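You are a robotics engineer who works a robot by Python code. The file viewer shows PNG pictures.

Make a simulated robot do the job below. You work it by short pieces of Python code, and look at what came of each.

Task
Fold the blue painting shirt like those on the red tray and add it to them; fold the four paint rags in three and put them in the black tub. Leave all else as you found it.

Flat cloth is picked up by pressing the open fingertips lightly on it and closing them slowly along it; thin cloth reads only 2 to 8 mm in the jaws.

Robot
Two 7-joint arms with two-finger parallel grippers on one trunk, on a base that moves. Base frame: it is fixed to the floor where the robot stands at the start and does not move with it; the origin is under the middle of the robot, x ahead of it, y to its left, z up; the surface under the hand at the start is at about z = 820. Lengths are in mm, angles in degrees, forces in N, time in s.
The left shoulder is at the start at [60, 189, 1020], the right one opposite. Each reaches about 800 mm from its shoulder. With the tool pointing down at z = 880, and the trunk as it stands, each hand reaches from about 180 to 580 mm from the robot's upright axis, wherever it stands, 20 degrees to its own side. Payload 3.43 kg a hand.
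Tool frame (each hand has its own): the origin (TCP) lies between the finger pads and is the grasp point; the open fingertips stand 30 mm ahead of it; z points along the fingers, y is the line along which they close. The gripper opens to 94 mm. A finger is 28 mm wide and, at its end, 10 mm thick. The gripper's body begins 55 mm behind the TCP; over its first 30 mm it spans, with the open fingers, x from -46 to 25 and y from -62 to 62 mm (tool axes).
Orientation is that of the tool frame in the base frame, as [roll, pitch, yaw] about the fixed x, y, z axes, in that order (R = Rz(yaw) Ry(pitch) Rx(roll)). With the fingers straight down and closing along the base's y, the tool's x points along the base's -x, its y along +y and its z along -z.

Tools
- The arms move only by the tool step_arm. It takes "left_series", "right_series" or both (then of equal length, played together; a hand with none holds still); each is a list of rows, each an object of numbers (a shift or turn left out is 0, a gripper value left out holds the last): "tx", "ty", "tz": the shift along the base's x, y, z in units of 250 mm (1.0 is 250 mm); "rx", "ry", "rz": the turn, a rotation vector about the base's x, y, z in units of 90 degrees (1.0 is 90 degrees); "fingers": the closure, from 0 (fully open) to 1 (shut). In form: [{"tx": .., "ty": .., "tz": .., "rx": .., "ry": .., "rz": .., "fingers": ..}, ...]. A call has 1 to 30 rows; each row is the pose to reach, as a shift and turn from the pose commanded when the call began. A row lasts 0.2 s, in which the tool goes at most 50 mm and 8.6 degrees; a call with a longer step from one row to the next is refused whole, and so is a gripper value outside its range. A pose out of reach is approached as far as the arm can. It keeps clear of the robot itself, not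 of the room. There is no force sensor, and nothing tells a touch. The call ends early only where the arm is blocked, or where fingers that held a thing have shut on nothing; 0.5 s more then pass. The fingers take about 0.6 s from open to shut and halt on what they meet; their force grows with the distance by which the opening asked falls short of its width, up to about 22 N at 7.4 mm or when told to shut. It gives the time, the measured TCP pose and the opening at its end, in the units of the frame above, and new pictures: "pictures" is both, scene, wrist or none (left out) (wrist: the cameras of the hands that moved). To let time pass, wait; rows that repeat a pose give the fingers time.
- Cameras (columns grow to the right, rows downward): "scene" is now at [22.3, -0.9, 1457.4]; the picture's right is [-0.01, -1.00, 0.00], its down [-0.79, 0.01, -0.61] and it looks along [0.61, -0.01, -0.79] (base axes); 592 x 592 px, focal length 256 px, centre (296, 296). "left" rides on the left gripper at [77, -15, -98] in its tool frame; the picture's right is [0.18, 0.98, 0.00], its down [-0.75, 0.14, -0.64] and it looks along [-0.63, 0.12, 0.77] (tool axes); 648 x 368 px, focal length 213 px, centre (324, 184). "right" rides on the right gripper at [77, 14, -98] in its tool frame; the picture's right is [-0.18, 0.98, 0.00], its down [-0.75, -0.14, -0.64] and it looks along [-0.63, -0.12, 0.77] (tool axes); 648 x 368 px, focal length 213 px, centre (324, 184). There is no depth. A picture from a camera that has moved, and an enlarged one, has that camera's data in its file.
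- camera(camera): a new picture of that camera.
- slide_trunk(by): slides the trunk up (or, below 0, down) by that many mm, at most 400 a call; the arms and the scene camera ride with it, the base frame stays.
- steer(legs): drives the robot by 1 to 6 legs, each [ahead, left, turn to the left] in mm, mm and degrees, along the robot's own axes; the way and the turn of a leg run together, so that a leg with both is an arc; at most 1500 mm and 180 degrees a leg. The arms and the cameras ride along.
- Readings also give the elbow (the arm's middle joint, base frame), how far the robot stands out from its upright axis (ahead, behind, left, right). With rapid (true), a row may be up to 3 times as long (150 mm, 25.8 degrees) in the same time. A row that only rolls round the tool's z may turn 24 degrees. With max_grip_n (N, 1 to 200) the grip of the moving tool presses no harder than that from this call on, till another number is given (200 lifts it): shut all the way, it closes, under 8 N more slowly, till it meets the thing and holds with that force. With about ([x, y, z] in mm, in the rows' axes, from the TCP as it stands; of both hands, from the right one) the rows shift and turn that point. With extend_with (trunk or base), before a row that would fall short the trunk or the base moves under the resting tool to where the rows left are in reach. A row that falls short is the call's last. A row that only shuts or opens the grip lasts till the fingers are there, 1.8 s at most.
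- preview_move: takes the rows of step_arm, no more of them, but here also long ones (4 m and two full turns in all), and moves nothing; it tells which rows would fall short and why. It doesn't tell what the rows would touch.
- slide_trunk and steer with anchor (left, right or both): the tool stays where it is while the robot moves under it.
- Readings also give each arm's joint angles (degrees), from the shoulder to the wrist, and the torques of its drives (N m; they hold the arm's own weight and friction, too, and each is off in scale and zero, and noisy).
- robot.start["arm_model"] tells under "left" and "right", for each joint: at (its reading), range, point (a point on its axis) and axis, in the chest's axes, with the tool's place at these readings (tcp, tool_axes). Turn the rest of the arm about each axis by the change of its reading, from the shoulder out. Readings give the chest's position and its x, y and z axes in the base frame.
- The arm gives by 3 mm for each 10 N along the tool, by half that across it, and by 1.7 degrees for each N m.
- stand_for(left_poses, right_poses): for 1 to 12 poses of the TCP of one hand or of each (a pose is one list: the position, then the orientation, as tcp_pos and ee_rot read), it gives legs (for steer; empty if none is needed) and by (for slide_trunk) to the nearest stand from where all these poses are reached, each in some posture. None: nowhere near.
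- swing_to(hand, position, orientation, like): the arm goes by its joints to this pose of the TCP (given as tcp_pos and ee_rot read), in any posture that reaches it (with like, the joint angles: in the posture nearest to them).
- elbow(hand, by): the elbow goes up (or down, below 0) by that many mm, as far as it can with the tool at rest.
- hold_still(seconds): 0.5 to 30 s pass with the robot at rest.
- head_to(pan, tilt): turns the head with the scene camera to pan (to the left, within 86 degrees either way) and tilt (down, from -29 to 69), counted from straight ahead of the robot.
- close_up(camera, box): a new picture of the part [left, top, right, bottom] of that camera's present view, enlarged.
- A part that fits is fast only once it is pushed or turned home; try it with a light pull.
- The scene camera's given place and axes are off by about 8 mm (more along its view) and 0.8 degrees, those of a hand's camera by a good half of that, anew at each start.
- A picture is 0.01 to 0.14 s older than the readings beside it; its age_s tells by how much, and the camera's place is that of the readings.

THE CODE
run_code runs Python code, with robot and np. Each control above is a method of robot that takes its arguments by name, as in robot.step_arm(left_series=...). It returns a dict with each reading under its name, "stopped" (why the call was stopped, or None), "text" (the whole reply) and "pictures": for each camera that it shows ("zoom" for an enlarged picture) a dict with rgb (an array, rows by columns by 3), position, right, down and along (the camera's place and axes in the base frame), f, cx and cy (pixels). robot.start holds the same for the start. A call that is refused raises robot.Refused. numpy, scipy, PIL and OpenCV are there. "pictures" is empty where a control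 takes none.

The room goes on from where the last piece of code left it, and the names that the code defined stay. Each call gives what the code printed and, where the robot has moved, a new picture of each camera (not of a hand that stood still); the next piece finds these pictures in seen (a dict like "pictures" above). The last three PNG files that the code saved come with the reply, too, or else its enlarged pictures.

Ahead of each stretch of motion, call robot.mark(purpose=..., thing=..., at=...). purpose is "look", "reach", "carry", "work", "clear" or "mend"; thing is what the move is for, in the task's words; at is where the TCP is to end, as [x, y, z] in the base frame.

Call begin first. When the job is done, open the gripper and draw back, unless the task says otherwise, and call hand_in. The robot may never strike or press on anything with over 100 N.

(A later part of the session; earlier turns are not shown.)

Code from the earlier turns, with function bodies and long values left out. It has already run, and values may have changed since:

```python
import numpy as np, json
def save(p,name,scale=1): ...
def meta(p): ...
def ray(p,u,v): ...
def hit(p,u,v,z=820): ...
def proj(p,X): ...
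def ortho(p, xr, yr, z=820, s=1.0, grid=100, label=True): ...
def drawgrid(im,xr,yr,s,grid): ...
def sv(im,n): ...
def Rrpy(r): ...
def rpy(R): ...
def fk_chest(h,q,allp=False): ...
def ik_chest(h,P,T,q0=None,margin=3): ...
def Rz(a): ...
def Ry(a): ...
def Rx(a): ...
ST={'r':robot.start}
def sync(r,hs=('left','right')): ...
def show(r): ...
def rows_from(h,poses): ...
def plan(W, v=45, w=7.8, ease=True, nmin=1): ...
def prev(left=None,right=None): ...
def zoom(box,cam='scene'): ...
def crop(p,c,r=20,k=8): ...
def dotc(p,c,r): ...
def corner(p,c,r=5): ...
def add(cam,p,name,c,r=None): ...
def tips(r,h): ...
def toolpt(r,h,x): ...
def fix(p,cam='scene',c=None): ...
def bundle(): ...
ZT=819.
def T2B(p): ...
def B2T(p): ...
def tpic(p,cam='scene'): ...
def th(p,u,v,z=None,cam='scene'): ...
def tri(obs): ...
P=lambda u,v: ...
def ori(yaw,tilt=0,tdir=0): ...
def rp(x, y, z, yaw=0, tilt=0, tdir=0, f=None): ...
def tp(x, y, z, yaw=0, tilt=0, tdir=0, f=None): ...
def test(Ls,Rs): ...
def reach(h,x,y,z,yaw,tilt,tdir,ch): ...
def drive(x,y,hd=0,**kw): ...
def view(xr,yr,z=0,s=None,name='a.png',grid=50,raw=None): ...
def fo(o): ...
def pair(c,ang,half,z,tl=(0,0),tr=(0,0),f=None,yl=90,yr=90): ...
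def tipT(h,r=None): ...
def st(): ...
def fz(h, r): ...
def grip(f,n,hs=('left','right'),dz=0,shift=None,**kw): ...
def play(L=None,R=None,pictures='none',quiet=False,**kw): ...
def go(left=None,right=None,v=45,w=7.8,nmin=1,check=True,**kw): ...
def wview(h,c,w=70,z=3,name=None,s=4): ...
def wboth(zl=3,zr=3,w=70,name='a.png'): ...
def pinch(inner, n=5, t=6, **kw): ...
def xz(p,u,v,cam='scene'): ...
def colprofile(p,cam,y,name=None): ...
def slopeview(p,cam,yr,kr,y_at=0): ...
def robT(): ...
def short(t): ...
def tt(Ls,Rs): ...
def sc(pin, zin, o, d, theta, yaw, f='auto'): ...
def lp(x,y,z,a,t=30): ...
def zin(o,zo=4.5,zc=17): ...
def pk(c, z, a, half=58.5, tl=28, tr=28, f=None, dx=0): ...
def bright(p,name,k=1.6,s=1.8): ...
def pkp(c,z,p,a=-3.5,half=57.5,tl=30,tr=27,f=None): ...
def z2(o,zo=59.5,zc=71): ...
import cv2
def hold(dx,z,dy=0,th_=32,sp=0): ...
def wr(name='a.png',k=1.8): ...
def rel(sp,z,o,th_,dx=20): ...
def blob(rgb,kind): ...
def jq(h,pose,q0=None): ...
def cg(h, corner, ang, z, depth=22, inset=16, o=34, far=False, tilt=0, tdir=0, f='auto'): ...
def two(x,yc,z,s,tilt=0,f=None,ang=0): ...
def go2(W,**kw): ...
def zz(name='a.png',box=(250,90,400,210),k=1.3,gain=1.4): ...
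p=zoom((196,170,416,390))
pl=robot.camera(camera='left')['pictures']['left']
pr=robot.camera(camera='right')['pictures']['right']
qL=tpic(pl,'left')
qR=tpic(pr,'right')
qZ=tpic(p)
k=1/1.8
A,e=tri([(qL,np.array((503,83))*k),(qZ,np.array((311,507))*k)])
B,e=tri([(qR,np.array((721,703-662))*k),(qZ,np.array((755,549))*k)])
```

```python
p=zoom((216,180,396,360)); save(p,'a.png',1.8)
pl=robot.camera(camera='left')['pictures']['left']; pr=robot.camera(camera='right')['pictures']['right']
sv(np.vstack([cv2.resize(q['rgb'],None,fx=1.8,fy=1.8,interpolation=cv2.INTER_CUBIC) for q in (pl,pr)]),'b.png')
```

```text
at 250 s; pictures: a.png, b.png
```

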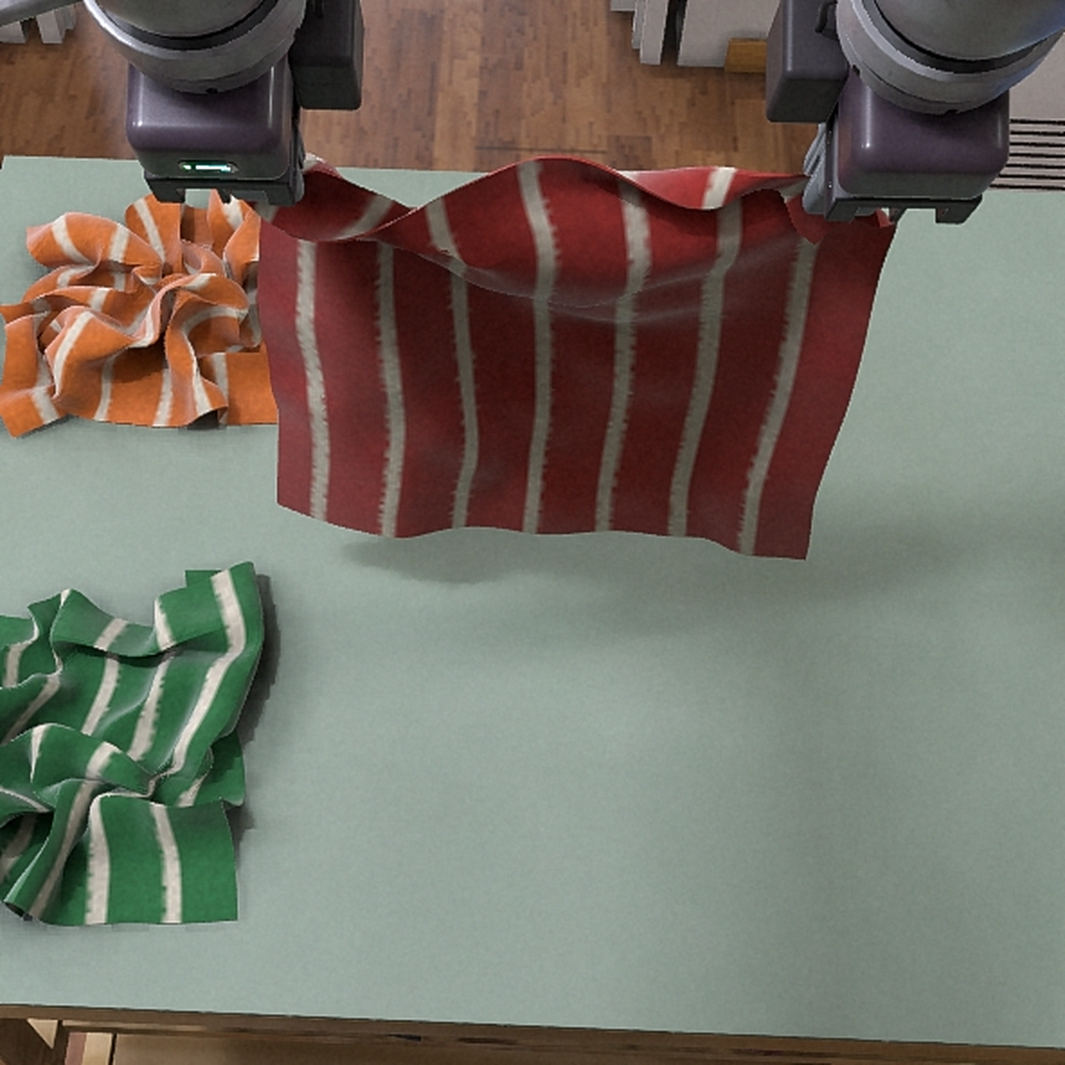

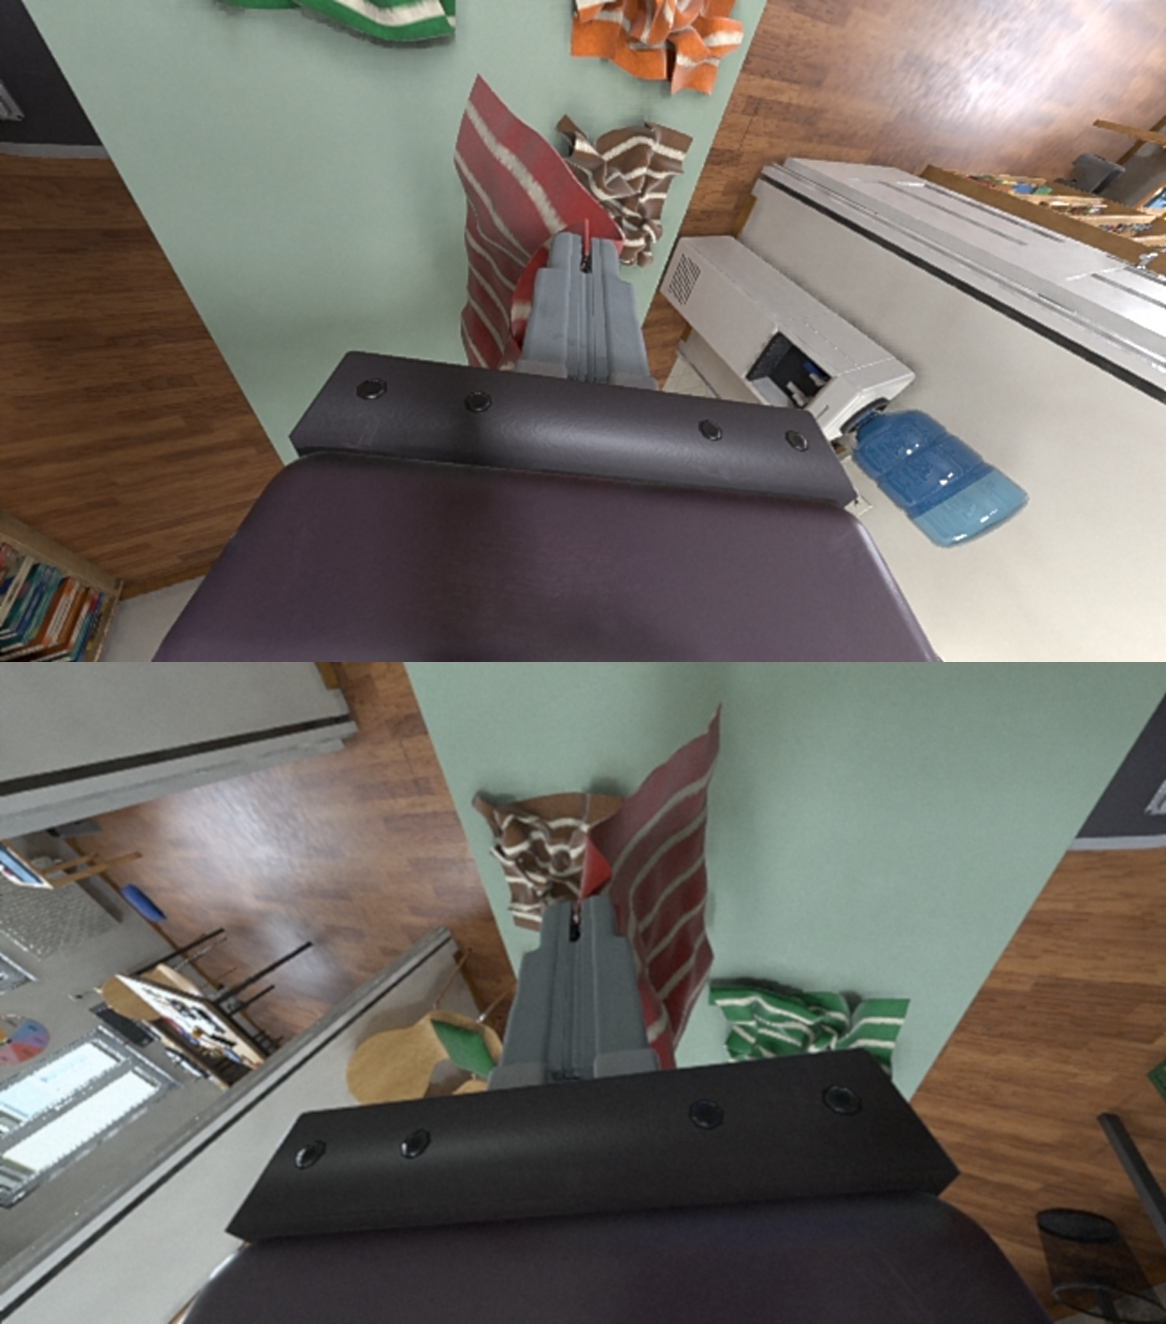

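```python
robot.mark(purpose='carry',thing='red paint rag',at=T2B([260,-20,ZT+315]).tolist())
r=drive(-210,-10); st()
p=zoom((216,180,396,360)); save(p,'a.png',1.8)
Z=view((0,330),(-680,-300),75,name=None,raw='b.png')
```

```text
t 254.1 stop None | base [132.9, -25.9, -9.8] chest z 1149.9
  left [614.1, -21.5, 1161.3] [155.3, 0.0, 78.8] open 2.3 q [-16.5, 2.3, 16.3, 100.2, -10.4, 37.6, -67.8]
  right [569.4, -244.8, 1160.3] [-155.2, 0.1, -100.9] open 2.3 q [-9.1, 0.8, 14.2, 105.3, -7.2, 35.4, -74.9]
table pose [-2.108e+02 -5.300e+00 -2.000e-01]
left tip [277.6  82.  315. ] cmd [277.6  82.  315. ] open 2.3 tq [0.41, -9.33, -8.25, -5.29, -0.14, -0.54, -0.05]
right tip [ 271.2 -145.5  314.1] cmd [ 271.2 -145.5  314.1] open 2.3 tq [0.32, -8.38, -7.33, -5.2, -0.01, -0.51, -0.08]
at 255 s; pictures: scene, right, left, a.png, b.png
```

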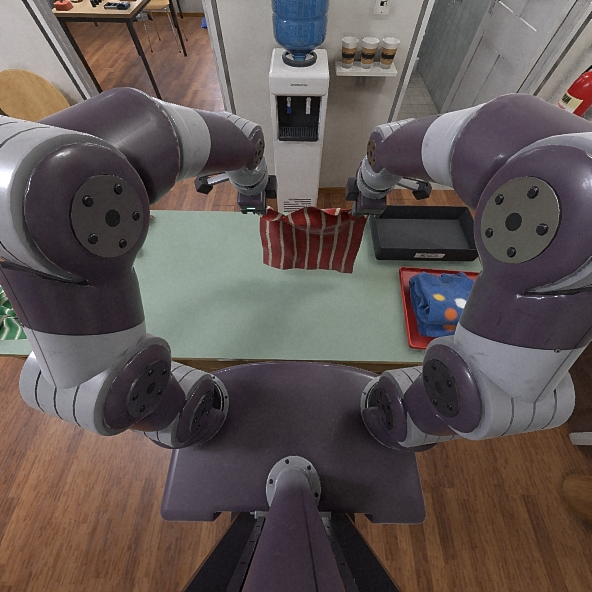

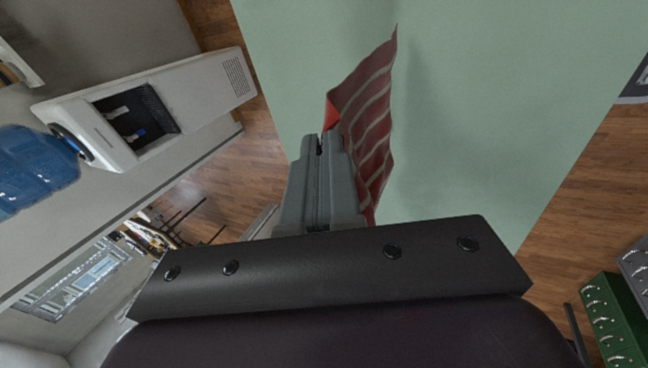

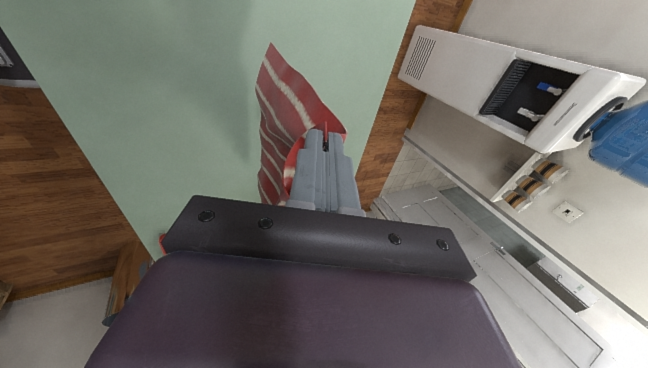

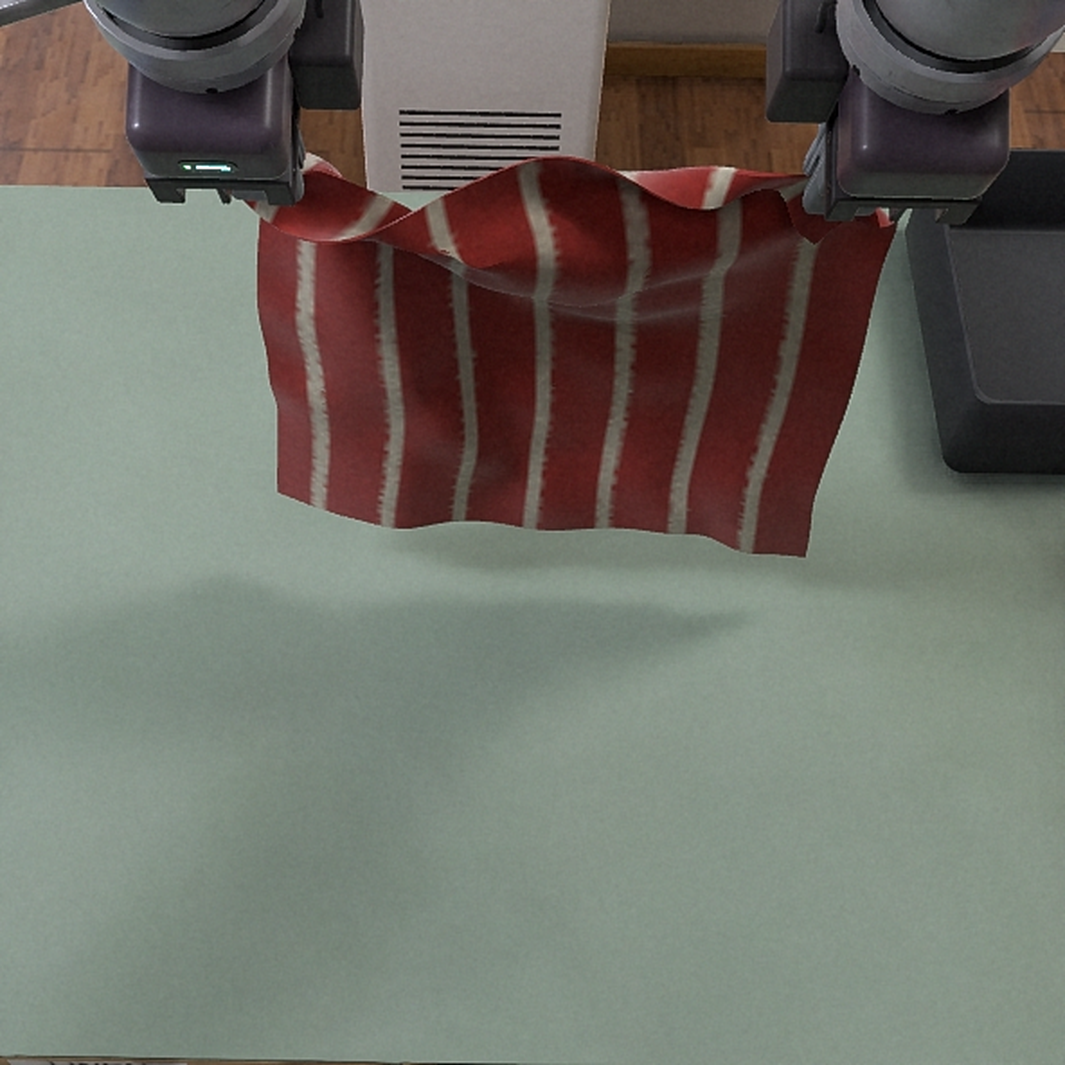

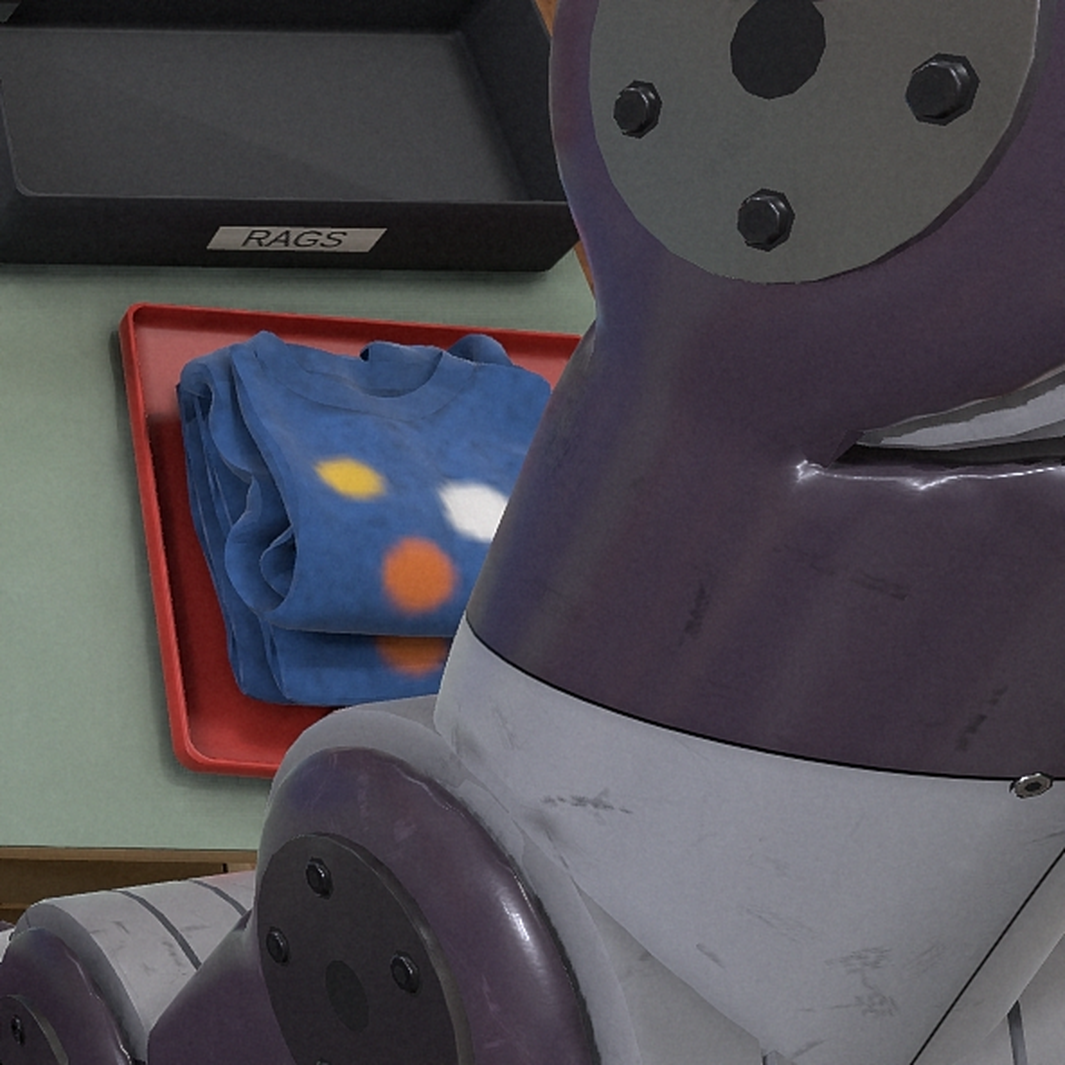

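```python
YC=-10
robot.mark(purpose='work',thing='red paint rag',at=T2B([80,YC,ZT+30]).tolist())
go2([two(370,YC,315,256,30),two(395,YC,295,260,30)],v=35,quiet=True)
go2([two(360,YC,255,260,30),two(210,YC,130,260,22),two(110,YC,55,260,15),two(75,YC,28,260,10)],v=32); st()
Z=view((0,420),(YC-220,YC+220),3,name='a.png',raw='b.png')
wr('c.png')
```

```text
t 260.5 stop None | base [132.9, -25.8, -9.8] chest z 1146.3
  left [428.4, 48.0, 877.5] [169.6, 0.2, 80.2] open 2.3 q [-18.8, -17.2, 80.4, 106.1, -77.1, 3.2, 5.7]
  right [384.4, -205.8, 877.1] [-169.9, 0.1, -99.6] open 2.3 q [-16.7, -17.0, 80.2, 106.3, -76.4, 2.8, 2.7]
left tip [ 75.7 119.4  29. ] cmd [ 75. 120.  28.] open 2.3 tq [1.8, -4.62, -6.71, -0.69, 0.03, 1.02, -0.12]
right tip [  75.  -138.    28.6] cmd [  75. -140.   28.] open 2.3 tq [1.6, -5.16, -5.9, -1.24, 0.04, 1.11, -0.06]
at 261 s; pictures: scene, right, left, a.png, b.png, c.png
```

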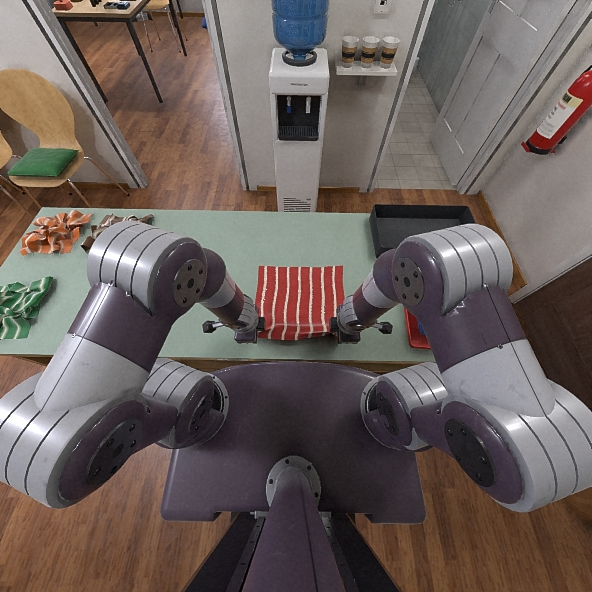

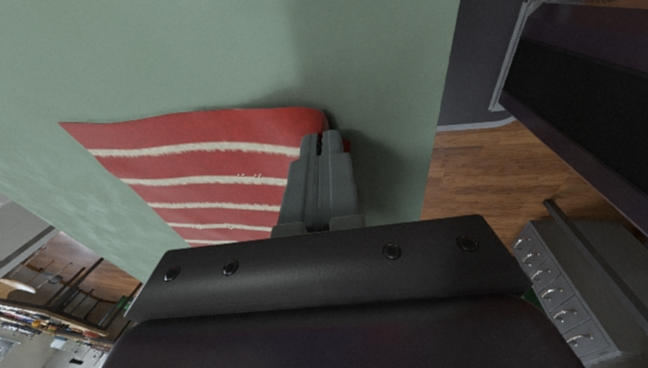

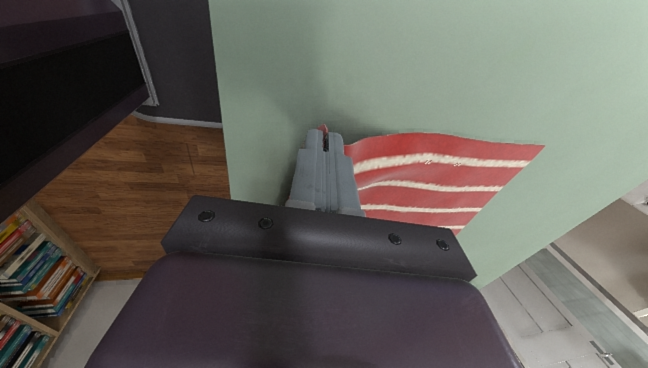

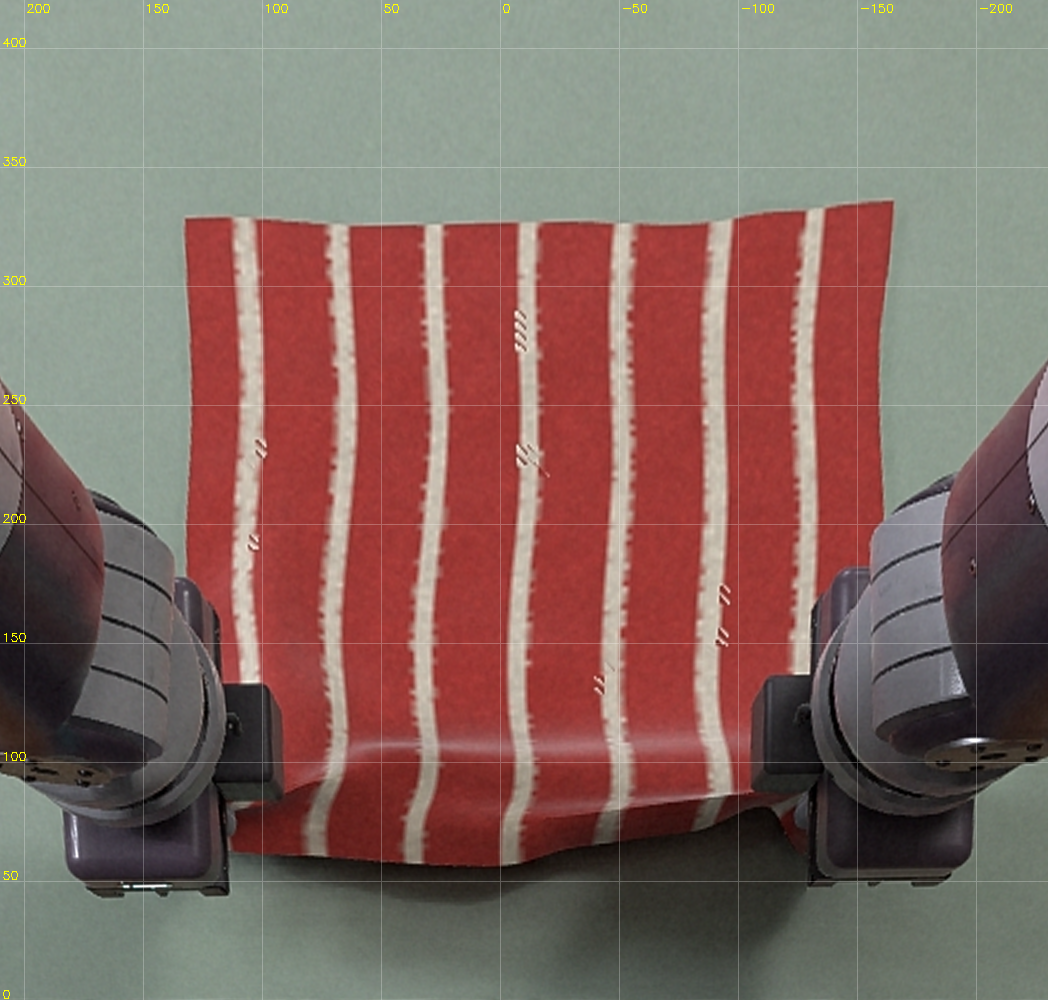

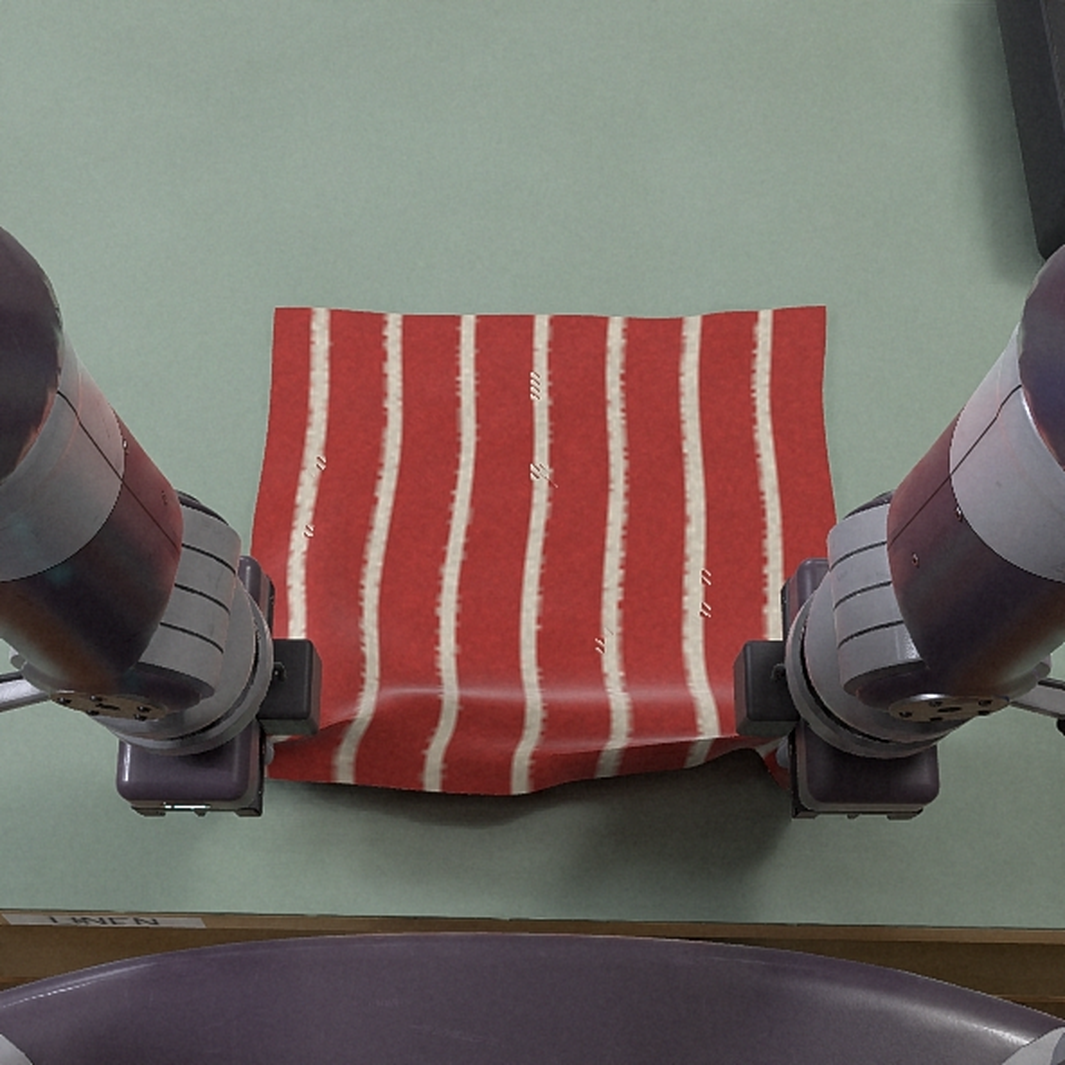

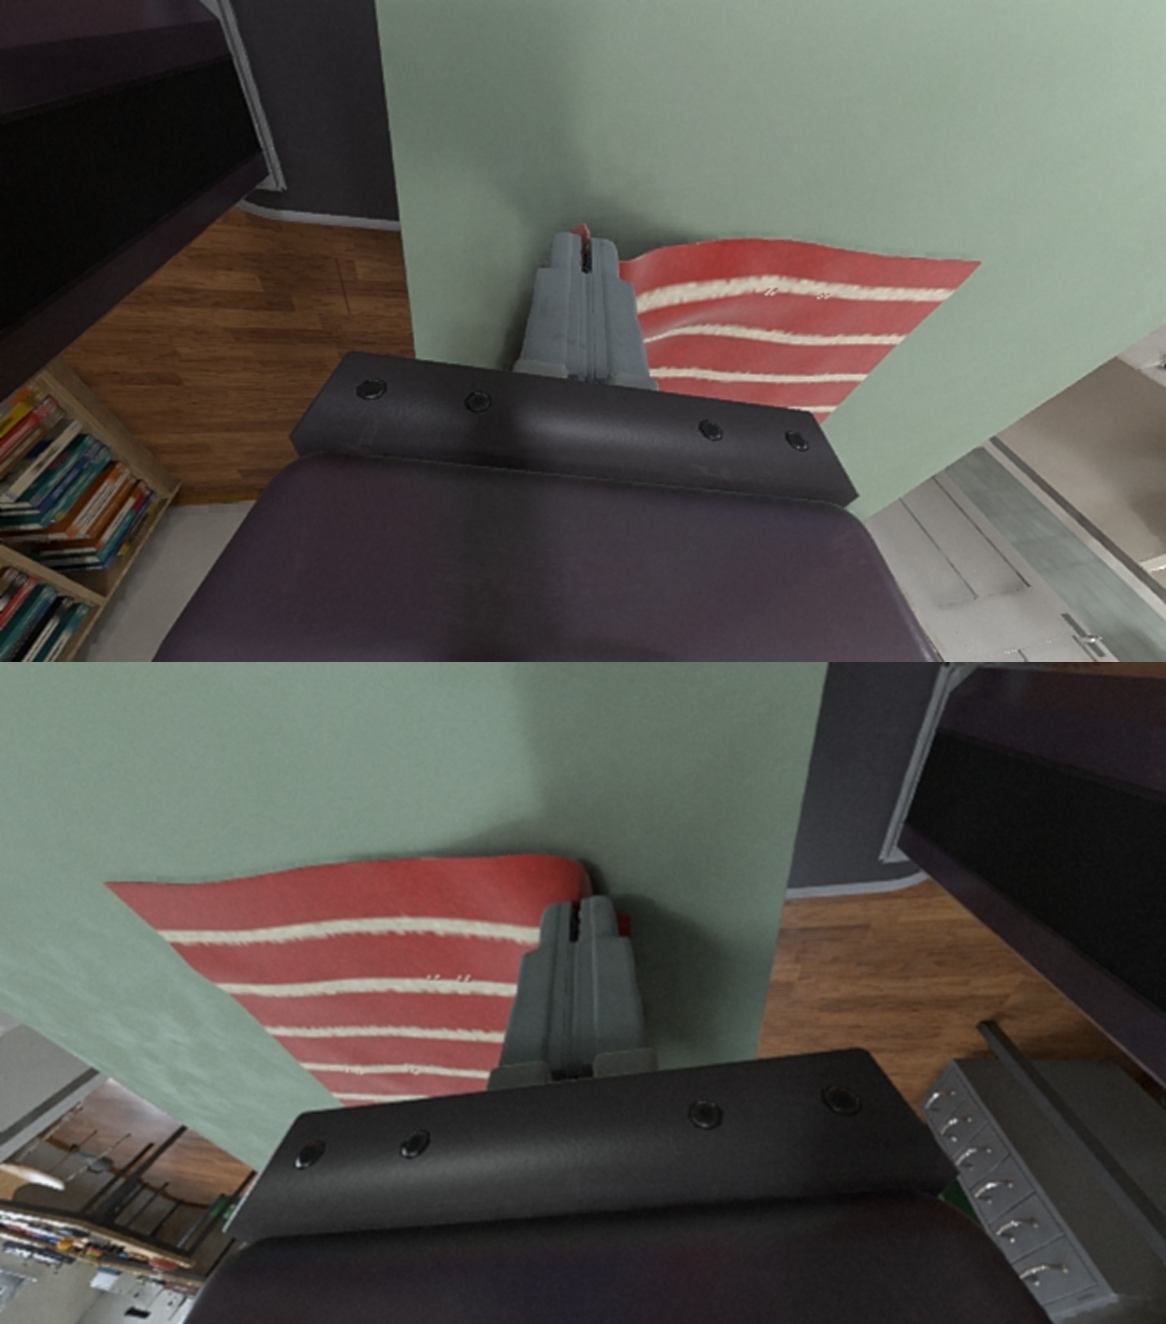

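```python
robot.mark(purpose='work',thing='red paint rag',at=T2B([186,YC,ZT+22]).tolist())
go2([two(98,YC-2,52,262,5),two(132,YC-3,60,262,-4),two(166,YC-4,46,262,-14),two(188,YC-4,24,262,-20)],v=22); st()
Z=view((0,420),(YC-220,YC+220),8,name='a.png',raw='b.png')
wr('c.png')
```

```text
Traceback (most recent call last):
  File "code103", line 2, in <module>
    go2([two(98,YC-2,52,262,5),two(132,YC-3,60,262,-4),two(166,YC-4,46,262,-14),two(188,YC-4,24,262,-20)],v=22); st()
    ~~~^^^^^^^^^^^^^^^^^^^^^^^^^^^^^^^^^^^^^^^^^^^^^^^^^^^^^^^^^^^^^^^^^^^^^^^^^^^^^^^^^^^^^^^^^^^^^^^^^^^^^^^^
  File "code88", line 10, in go2
    def go2(W,**kw): return go([w[0] for w in W],[w[1] for w in W],**kw)
                            ~~^^^^^^^^^^^^^^^^^^^^^^^^^^^^^^^^^^^^^^^^^^
  File "code24", line 31, in go
    if 'every row is in reach' not in t: raise RuntimeError('preview: n=%d '%n+t)
                                         ^^^^^^^^^^^^^^^^^^^^^^^^^^^^^^^^^^^^^^^^
RuntimeError: preview: n=8 left hand would fall short: row 3 (row 3: the arm can't take that pose from this posture; short by 6.0 mm and 1.0 degrees; another posture of the arm reaches the last pose; with extend_with the robot looks for a place from which the rows are in reach)
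right hand would fall short: row 3 (row 3: the arm can't take that pose from this posture; short by 6.0 mm and 1.0 degrees; another posture of the arm reaches the last pose; with extend_with the robot looks for a place from which the rows are in reach)
at 261 s; pictures: scene
```

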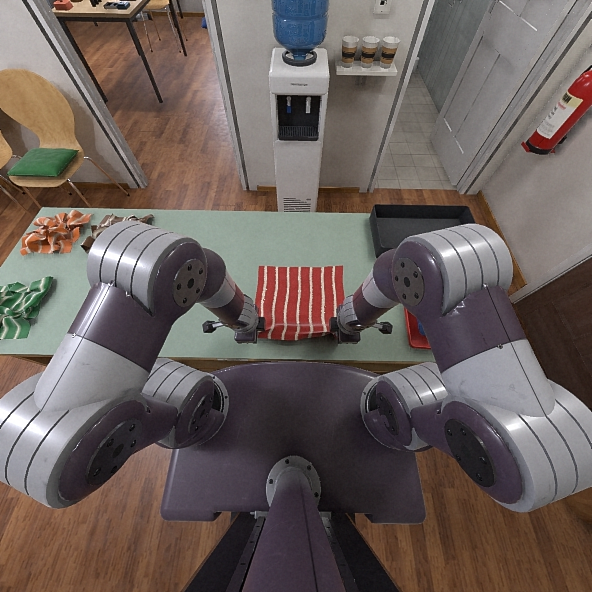

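```python
def pv2(W,v=22,w=7.8):
    D=plan({'left':[a[0] for a in W],'right':[a[1] for a in W]},v,w)
    n=len(D['left']); idx=np.unique(np.linspace(0,n-1,min(n,30)).round().astype(int))
    t=prev([D['left'][i] for i in idx],[D['right'][i] for i in idx]); return n,t[:260]
for T,v,w in (((5,-4,-14,-20),12,3),((0,-8,-15,-20),15,4),((10,8,0,-10),15,4),((-5,-12,-18,-20),15,4),((10,10,10,0),15,4),((2,0,0,0),15,3)):
    print(T,pv2([two(98,YC-2,52,262,T[0]),two(132,YC-3,60,262,T[1]),two(166,YC-4,46,262,T[2]),two(188,YC-4,24,262,T[3])],v,w))
```

```text
(5, -4, -14, -20) (14, "left hand would fall short: row 5 (row 5: the arm can't take that pose from this posture; short by 6.0 mm and 1.0 degrees; another posture of the arm reaches the last pose; with extend_with the robot looks for a place from which the rows are in reach)\nright ha")
(0, -8, -15, -20) (12, 'left hand would fall short: row 4 (row 4: joint 4 at its end (1 is at the shoulder); short by 8.0 mm and 2.0 degrees; another posture of the arm reaches the last pose; with extend_with the robot looks for a place from which the rows are in reach)\nright hand wo')
(10, 8, 0, -10) (11, "right hand would fall short: row 7 (row 7: the arm can't take that pose from this posture; short by 7.0 mm and 1.0 degrees; another posture of the arm reaches the last pose; with extend_with the robot looks for a place from which the rows are in reach)")
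(-5, -12, -18, -20) (13, "left hand would fall short: row 4 (row 4: the arm can't take that pose from this posture; short by 7.0 mm and 2.0 degrees; another posture of the arm reaches the last pose; with extend_with the robot looks for a place from which the rows are in reach)\nright ha")
(10, 10, 10, 0) (11, "left hand would fall short: row 10 (row 10: the arm can't take that pose from this posture; short by 13.0 mm and 4.0 degrees; another posture of the arm reaches the last pose; with extend_with the robot looks for a place from which the rows are in reach)\nright")
(2, 0, 0, 0) (11, 'left hand would fall short: row 5 (row 5: joint 4 at its end (1 is at the shoulder); short by 11.0 mm and 1.0 degrees; another posture of the arm reaches the last pose; with extend_with the robot looks for a place from which the rows are in reach)\nright hand w')
at 261 s; pictures: scene
```

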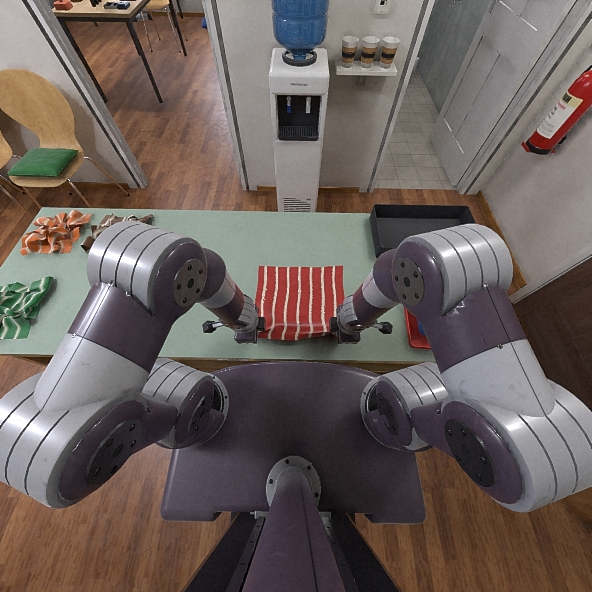

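```python
def two(x,yc,z,s,tilt=0,f=None,ang=0,side=0):
    n=np.array([np.cos(np.radians(ang)),np.sin(np.radians(ang))]); t=np.array([-n[1],n[0]])
    a=np.array([x,yc])+t*s/2; b=np.array([x,yc])-t*s/2
    m=np.hypot(tilt,side); d=np.degrees(np.arctan2(side,tilt))
    return (tp(a[0],a[1],z,ang-90,m,ang+d,f),tp(b[0],b[1],z,ang+90,m,ang-d,f))
for T,S,v,w in (((6,-4,-14,-20),(8,10,6,0),20,5),((8,0,-10,-20),(10,14,10,4),20,5),((4,-6,-14,-20),(5,6,4,0),20,5),((8,0,-10,-20),(14,18,12,5),20,6)):
    print(T,S,pv2([two(98,YC-2,52,262,T[0],side=S[0]),two(132,YC-3,60,262,T[1],side=S[1]),two(166,YC-4,46,262,T[2],side=S[2]),two(188,YC-4,24,262,T[3],side=S[3])],v,w))
```

```text
(6, -4, -14, -20) (8, 10, 6, 0) (9, 'every row is in reach')
(8, 0, -10, -20) (10, 14, 10, 4) (10, 'every row is in reach')
(4, -6, -14, -20) (5, 6, 4, 0) (9, 'every row is in reach')
(8, 0, -10, -20) (14, 18, 12, 5) (10, 'every row is in reach')
at 261 s; pictures: scene
```

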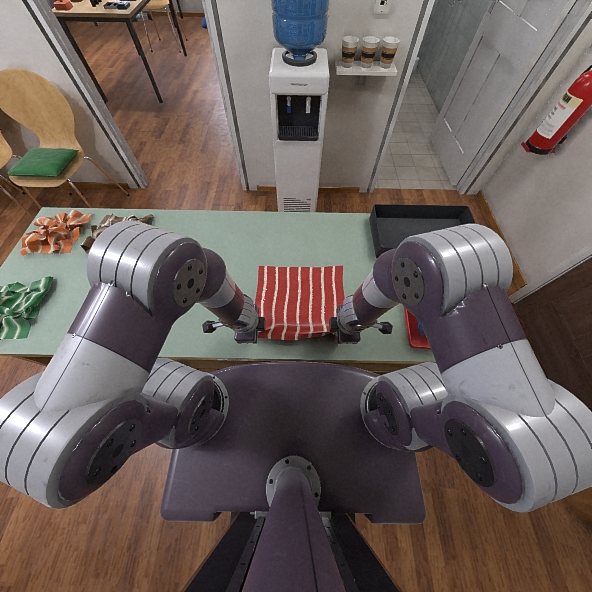

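```python
T,S=(6,-4,-14,-20),(8,10,6,0)
go2([two(98,YC-2,52,262,T[0],side=S[0]),two(132,YC-3,60,262,T[1],side=S[1]),two(166,YC-4,46,262,T[2],side=S[2]),two(188,YC-4,24,262,T[3],side=S[3])],v=20,w=5); st()
Z=view((0,420),(YC-220,YC+220),8,name='a.png',raw='b.png')
wr('c.png')
```

```text
t 262.9 stop None | base [132.9, -25.8, -9.8] chest z 1146.2
  left [553.3, 23.0, 871.5] [-160.3, 0.5, 80.4] open 2.6 q [-8.8, 58.9, -7.5, 105.2, 5.2, 42.8, -85.4]
  right [509.9, -231.6, 870.6] [160.1, 0.4, -99.7] open 2.3 q [-7.1, 59.0, -7.3, 105.1, 4.0, 43.0, -86.6]
left tip [187.5 115.7  24.3] cmd [188. 117.  24.] open 2.6 tq [3.27, -14.97, -6.59, -1.38, -1.21, 0.46, -0.1]
right tip [ 187.6 -142.1   23.4] cmd [ 188. -145.   24.] open 2.3 tq [3.7, -13.97, -6.89, -2.17, -1.21, 0.61, -0.05]
at 263 s; pictures: scene, right, left, a.png, b.png, c.png
```

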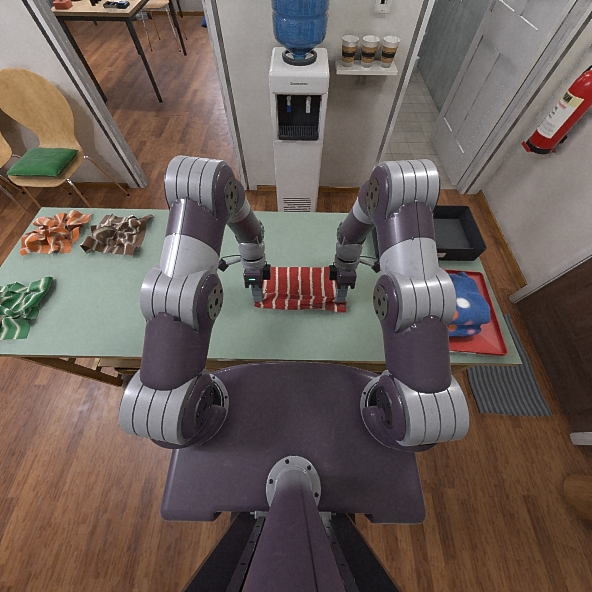

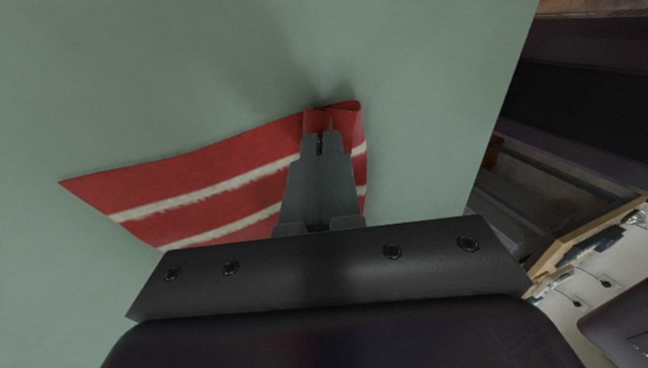

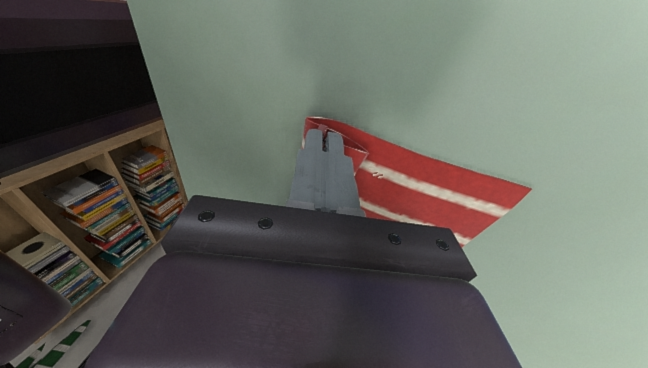

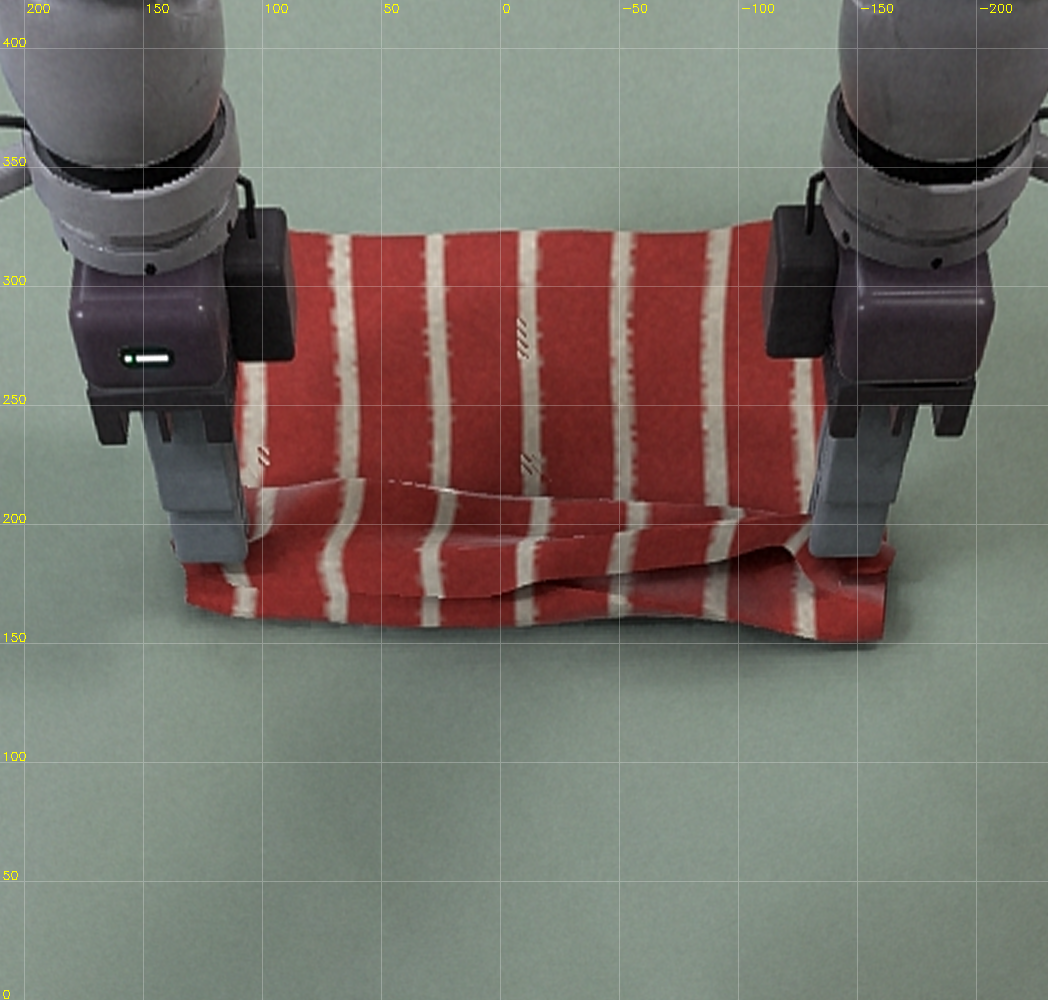

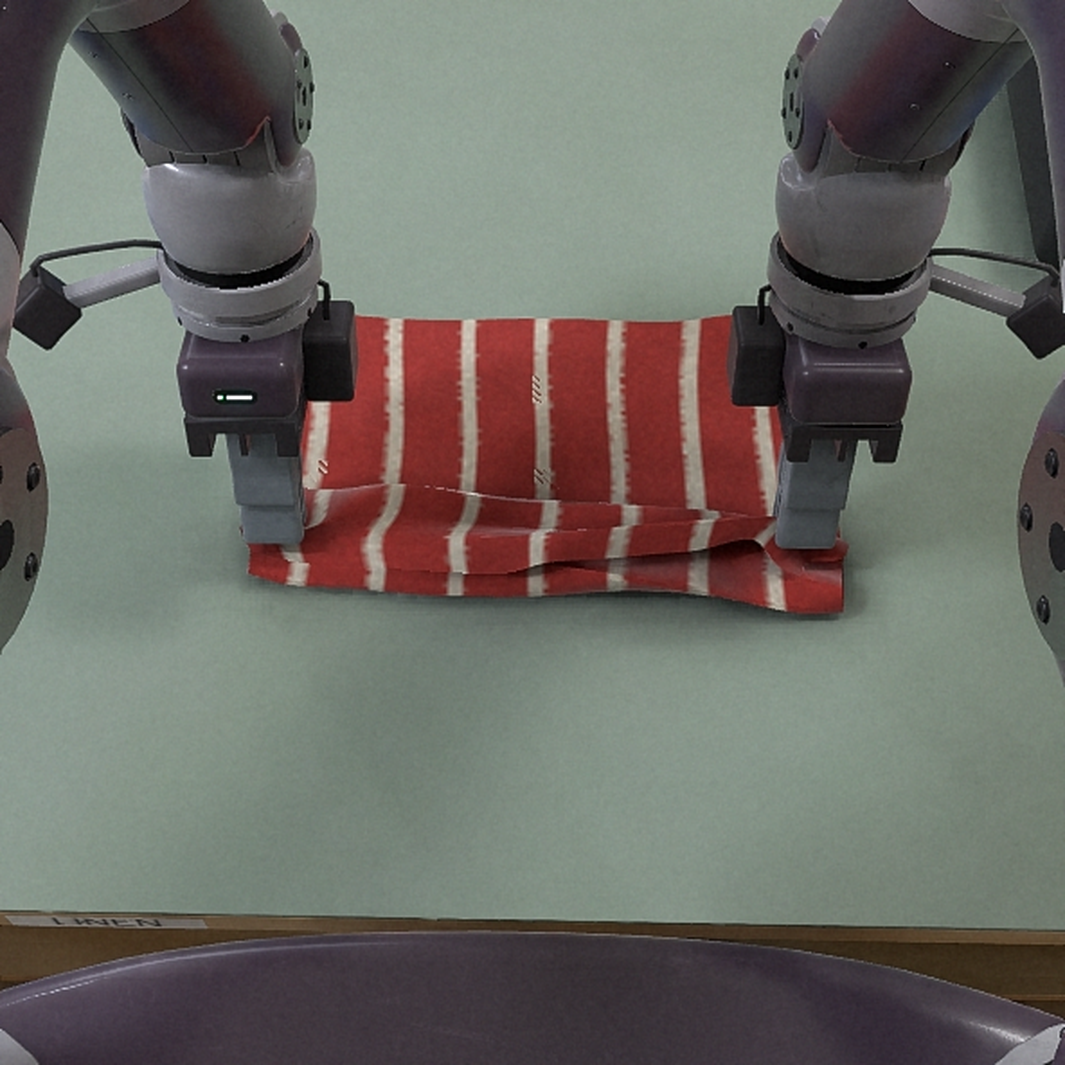

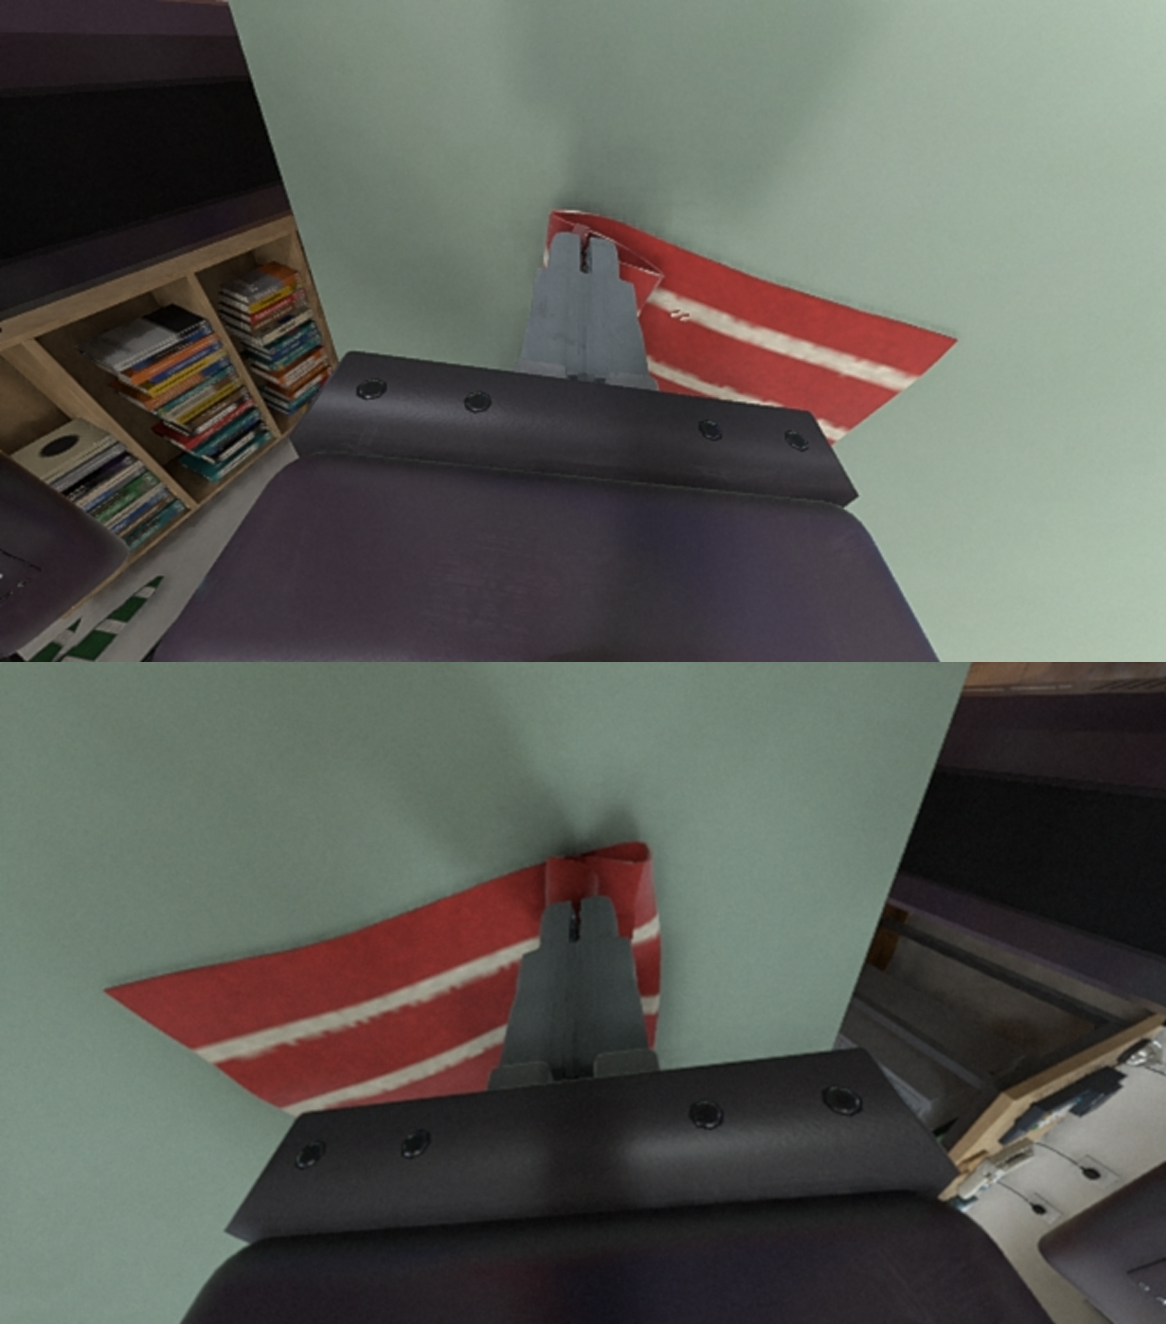

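```python
robot.mark(purpose='mend',thing='red paint rag',at=T2B([140,YC,ZT+88]).tolist())
go2([two(165,YC-4,62,255,-25),two(136,YC-4,86,255,-30)],v=25,w=5); st()
zz('a.png',box=(200,40,460,240),k=1.2,gain=1.3)
Z=view((0,420),(YC-220,YC+220),3,name=None,raw='b.png')
```

```text
t 264.5 stop None | base [132.9, -25.8, -9.8] chest z 1146.2
  left [505.7, 28.9, 929.8] [-150.5, 0.1, 80.3] open 2.3 q [-9.7, 50.9, -7.6, 111.0, 6.0, 54.8, -84.9]
  right [463.7, -222.0, 929.9] [150.4, 0.1, -99.6] open 2.3 q [-7.7, 50.8, -7.3, 110.9, 4.5, 55.0, -86.2]
left tip [134.9 113.7  84.7] cmd [136.  113.5  86. ] open 2.3 tq [1.28, -13.39, -6.84, -2.16, -0.57, 0.71, -0.08]
right tip [ 135.8 -140.6   84.8] cmd [ 136.  -141.5   86. ] open 2.3 tq [1.02, -13.13, -6.55, -2.49, -0.58, 0.8, -0.02]
at 264 s; pictures: scene, right, left, a.png, b.png
```

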